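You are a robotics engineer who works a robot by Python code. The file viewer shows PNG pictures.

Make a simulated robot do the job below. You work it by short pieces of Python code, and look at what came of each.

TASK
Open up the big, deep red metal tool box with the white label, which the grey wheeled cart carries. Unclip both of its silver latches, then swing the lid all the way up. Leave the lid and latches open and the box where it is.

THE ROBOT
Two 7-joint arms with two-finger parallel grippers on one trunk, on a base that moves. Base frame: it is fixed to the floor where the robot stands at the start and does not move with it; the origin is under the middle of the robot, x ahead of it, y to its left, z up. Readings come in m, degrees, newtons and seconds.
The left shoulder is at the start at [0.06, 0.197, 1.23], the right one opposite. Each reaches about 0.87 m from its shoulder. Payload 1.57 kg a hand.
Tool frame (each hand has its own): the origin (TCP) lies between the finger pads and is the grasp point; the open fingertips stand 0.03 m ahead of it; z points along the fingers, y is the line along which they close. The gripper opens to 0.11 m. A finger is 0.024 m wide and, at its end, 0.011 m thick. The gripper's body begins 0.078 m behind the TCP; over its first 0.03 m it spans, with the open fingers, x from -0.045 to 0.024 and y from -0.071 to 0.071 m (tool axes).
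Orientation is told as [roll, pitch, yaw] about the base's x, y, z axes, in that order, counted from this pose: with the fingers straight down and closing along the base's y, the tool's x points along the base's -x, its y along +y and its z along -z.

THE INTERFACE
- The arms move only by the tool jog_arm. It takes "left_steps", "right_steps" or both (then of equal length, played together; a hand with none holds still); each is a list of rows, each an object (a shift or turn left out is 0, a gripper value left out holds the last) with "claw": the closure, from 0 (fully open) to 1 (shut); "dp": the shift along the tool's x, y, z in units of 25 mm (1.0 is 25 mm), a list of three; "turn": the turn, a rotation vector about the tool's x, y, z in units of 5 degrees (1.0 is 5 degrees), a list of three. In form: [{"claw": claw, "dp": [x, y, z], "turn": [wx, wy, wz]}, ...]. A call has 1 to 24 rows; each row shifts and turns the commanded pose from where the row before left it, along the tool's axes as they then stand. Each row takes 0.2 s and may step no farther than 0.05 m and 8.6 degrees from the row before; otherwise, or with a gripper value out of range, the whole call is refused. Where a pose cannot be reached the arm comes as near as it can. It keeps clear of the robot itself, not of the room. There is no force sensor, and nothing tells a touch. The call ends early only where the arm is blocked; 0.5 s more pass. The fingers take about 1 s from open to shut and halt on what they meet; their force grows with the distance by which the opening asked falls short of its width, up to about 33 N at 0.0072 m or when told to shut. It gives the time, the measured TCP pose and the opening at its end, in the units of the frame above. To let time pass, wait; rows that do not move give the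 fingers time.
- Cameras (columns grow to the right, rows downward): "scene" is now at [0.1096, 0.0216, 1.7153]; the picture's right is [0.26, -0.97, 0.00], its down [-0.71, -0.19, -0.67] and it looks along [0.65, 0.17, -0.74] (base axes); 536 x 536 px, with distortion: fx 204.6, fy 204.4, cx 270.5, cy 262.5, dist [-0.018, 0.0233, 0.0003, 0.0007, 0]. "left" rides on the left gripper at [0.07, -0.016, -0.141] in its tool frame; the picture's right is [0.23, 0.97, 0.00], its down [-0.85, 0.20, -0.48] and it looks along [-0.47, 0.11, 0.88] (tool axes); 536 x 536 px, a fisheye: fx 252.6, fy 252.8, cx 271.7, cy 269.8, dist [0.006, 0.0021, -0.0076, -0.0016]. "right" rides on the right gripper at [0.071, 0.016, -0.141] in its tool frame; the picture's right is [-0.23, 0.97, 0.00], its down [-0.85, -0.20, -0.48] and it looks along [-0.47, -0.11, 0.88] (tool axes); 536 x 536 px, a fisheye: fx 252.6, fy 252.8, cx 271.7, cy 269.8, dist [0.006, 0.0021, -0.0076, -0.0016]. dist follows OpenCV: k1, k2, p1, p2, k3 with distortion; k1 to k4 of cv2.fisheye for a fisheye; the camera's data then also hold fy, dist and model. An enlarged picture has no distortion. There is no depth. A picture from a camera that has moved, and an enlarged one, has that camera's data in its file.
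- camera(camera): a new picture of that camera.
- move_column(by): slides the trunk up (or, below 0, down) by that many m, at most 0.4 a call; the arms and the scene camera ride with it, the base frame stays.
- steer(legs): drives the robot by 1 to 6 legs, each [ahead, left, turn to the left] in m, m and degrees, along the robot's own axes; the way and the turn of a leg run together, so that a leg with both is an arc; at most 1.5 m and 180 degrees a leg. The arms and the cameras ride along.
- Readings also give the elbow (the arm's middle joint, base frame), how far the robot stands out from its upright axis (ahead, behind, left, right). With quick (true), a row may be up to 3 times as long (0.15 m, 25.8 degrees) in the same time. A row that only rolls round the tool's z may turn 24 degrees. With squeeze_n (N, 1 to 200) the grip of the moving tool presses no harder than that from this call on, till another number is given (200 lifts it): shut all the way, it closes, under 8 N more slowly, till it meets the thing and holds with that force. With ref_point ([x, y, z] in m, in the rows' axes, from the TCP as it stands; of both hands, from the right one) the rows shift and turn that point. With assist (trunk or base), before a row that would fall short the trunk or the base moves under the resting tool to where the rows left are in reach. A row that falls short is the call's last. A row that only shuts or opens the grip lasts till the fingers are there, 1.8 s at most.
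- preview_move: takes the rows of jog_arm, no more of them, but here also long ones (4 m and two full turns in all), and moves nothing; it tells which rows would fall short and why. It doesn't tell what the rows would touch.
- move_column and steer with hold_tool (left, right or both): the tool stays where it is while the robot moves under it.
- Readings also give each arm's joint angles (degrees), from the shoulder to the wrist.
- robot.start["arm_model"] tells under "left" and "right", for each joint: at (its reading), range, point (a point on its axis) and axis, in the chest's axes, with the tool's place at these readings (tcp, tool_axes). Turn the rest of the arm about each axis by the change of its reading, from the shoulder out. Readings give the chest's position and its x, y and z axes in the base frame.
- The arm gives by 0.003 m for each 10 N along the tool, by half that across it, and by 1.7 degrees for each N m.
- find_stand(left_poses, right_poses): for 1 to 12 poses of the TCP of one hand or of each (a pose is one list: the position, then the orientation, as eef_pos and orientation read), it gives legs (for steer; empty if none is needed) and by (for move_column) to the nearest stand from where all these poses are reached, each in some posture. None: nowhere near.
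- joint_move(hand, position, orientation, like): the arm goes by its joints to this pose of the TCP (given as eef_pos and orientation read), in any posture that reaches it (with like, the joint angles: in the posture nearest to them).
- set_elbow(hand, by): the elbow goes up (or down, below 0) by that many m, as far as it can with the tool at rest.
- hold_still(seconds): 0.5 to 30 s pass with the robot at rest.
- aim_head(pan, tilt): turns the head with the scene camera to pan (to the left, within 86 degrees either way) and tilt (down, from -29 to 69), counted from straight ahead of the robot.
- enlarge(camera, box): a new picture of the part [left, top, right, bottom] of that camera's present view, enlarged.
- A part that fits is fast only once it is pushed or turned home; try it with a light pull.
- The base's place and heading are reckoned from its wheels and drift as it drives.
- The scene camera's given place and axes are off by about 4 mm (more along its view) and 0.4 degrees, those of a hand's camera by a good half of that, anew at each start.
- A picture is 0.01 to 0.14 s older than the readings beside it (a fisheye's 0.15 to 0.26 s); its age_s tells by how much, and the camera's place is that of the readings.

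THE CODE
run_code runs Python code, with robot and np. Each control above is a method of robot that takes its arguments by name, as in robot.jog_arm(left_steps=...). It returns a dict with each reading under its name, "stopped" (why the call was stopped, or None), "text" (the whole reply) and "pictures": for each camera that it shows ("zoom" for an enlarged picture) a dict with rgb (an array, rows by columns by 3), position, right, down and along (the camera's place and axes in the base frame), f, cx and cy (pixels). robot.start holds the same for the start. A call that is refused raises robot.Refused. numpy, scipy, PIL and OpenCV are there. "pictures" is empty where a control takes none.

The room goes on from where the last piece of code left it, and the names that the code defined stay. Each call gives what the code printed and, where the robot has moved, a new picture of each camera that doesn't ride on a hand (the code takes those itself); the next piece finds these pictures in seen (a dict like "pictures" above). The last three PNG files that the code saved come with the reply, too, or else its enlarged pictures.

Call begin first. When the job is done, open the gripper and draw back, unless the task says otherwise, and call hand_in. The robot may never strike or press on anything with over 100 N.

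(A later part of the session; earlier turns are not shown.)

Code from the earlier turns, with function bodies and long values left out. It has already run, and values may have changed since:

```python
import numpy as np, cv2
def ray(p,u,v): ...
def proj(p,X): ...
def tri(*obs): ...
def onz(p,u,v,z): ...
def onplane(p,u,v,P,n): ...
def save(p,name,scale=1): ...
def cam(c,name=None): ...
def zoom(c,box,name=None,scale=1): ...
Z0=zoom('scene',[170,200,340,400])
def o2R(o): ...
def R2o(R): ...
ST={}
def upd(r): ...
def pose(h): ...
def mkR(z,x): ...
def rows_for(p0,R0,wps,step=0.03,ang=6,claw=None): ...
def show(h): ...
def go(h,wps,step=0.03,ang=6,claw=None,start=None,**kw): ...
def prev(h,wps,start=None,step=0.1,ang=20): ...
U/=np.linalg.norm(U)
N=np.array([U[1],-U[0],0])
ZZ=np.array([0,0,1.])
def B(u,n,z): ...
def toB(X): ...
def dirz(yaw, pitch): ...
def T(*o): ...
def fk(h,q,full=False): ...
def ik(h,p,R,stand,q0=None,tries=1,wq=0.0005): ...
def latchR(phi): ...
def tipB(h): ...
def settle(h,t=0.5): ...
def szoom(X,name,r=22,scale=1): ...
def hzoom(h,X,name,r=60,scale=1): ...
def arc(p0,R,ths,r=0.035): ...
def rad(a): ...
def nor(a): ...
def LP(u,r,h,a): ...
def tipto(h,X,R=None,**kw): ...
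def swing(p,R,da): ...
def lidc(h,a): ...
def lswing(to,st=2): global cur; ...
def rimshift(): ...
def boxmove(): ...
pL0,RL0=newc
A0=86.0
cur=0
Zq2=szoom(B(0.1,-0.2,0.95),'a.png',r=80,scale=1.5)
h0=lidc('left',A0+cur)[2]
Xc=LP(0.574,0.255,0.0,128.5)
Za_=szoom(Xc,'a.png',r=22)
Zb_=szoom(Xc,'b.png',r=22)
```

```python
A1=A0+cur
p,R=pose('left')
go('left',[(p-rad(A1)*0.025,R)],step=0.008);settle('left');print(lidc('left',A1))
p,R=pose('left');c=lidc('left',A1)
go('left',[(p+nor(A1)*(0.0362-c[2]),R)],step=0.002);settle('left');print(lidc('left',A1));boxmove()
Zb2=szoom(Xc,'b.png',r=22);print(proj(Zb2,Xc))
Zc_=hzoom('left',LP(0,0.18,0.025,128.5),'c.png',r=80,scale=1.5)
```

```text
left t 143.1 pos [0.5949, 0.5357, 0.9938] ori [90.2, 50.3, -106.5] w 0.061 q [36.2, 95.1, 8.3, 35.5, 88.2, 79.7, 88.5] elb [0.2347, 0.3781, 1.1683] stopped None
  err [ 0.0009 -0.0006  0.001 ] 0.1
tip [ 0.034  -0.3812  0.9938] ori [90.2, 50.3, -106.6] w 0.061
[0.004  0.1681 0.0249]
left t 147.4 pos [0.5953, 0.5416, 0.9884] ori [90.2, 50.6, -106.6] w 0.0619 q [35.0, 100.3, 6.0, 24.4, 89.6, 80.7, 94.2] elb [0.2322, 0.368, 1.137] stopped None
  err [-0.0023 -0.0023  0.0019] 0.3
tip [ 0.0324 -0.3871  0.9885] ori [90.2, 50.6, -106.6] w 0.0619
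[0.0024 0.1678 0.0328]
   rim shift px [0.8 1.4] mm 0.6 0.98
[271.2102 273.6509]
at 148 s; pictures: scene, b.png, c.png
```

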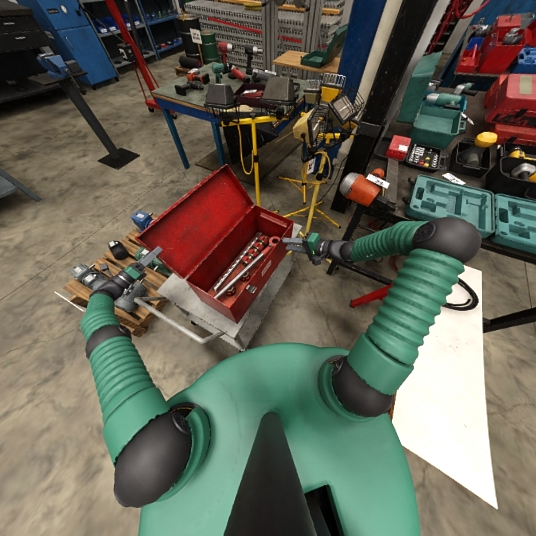

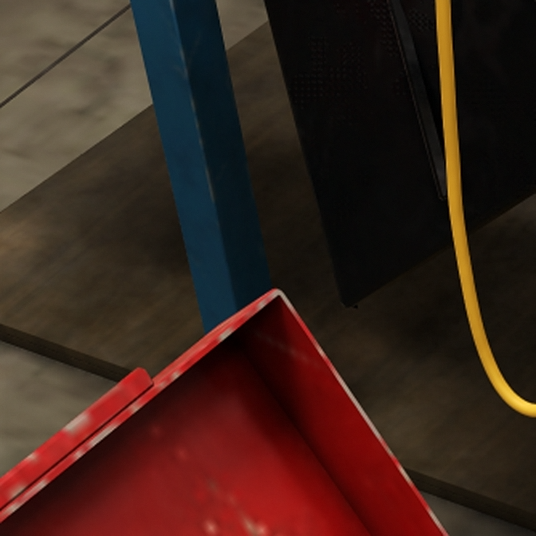

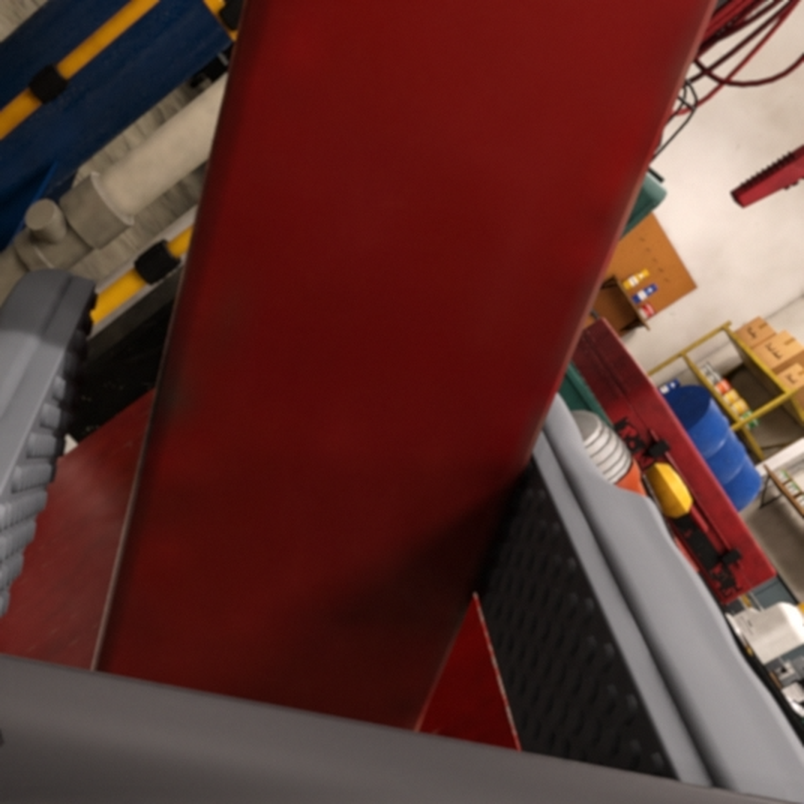

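```python
p,R=pose('left')
go('left',[(p-nor(A1)*0.010,R)],step=0.004)
upd(robot.jog_arm(left_steps=[{'claw':0.15}]));settle('left');print(lidc('left',A1))
p,R=pose('left')
go('left',[(p-U*0.08,R)],step=0.012);settle('left');print(lidc('left',A1))
p,R=pose('left')
go('left',[(p-U*0.05+N*0.08+ZZ*0.10,R)],step=0.02,claw=0.0)
p,R=pose('right')
go('right',[(p+N*0.06+ZZ*0.05,R)],step=0.02,claw=0.0)
upd(robot.hold_still(seconds=3))
Zfin=szoom(B(0.25,-0.17,0.9),'a.png',r=95,scale=2)
szoom(B(0.29,0.02,0.87),'b.png',r=36,scale=1.5)
boxmove()
Zb3=szoom(Xc,'c.png',r=22);print(proj(Zb3,Xc))
```

```text
left t 149.0 pos [0.595, 0.5361, 0.9921] ori [90.3, 50.4, -106.5] w 0.0608 q [35.4, 94.5, 5.8, 35.9, 90.7, 80.6, 88.6] elb [0.2361, 0.3766, 1.1716] stopped None
  err [ 0.0019  0.0019 -0.0027] 0.21
tip [ 0.0336 -0.3816  0.992 ] ori [90.1, 50.3, -106.7] w 0.0932
[0.0036 0.1671 0.0262]
left t 152.9 pos [0.5173, 0.5591, 0.9927] ori [90.1, 50.3, -106.7] w 0.0932 q [43.1, 91.3, 4.1, 42.7, 87.4, 87.1, 85.6] elb [0.1991, 0.3959, 1.1841] stopped None
  err [-0.0008  0.0004  0.0007] 0.0
tip [-0.0474 -0.3818  0.993 ] ori [90.2, 50.4, -106.5] w 0.0932
[-0.0774  0.1679  0.0258]
left t 155.3 pos [0.4489, 0.4958, 1.0944] ori [90.0, 50.4, -106.6] w 0.1103 q [48.7, 62.0, 2.3, 87.7, 85.6, 90.4, 70.0] elb [0.164, 0.3842, 1.3463] stopped None
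  err [ 0.0024 -0.0009  0.0015] 0.14
right t 157.3 pos [0.739, -0.0763, 1.0852] ori [63.5, 0.0, -16.4] w 0.1094 q [56.8, 39.2, 23.6, 118.1, 77.8, 49.7, -59.5] elb [0.5023, -0.3322, 1.449] stopped None
  err [0.0016 0.0032 0.0014] 0.24
   rim shift px [0.3 0.5] mm 0.2 0.99
[275.5674 268.3541]
at 160 s; pictures: scene, a.png, b.png, c.png
```

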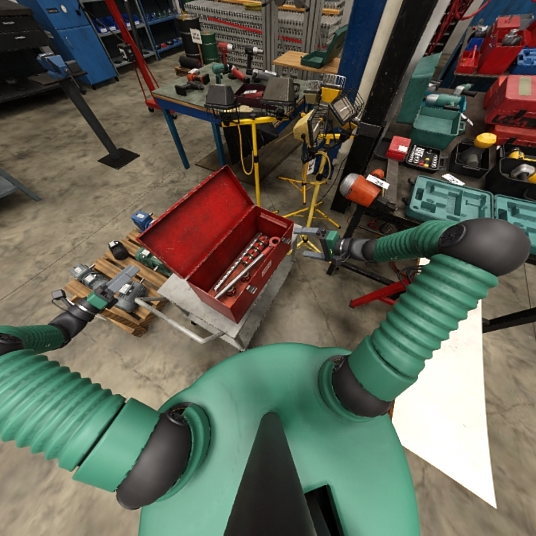

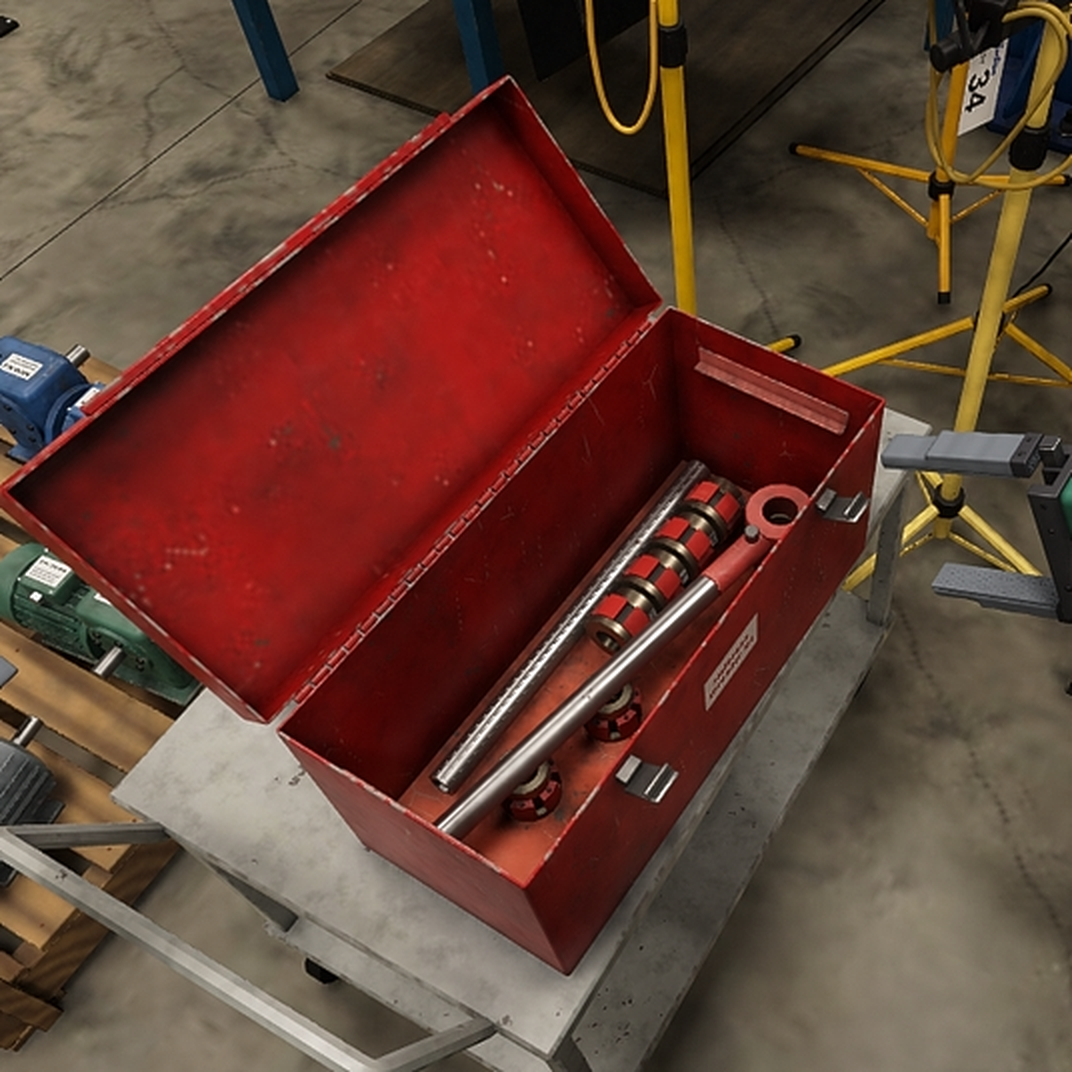

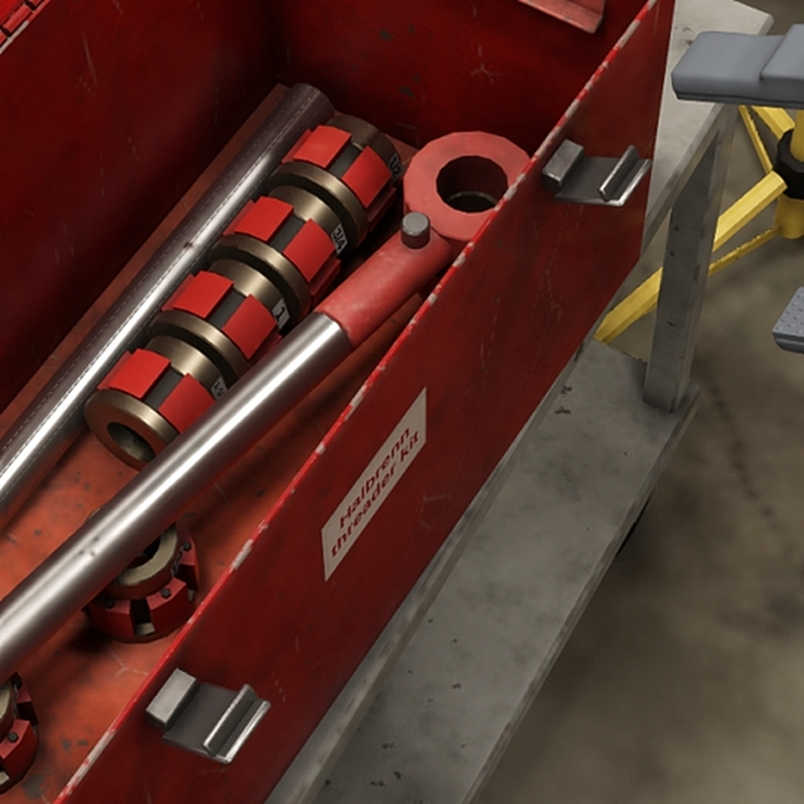

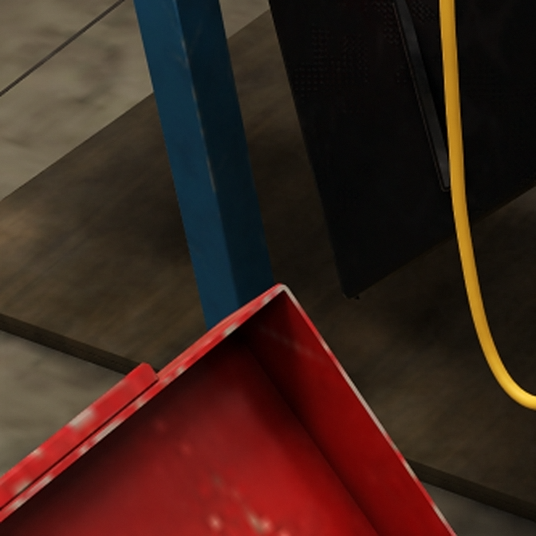

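Request:
hand_in()

```text
Handed in.
```

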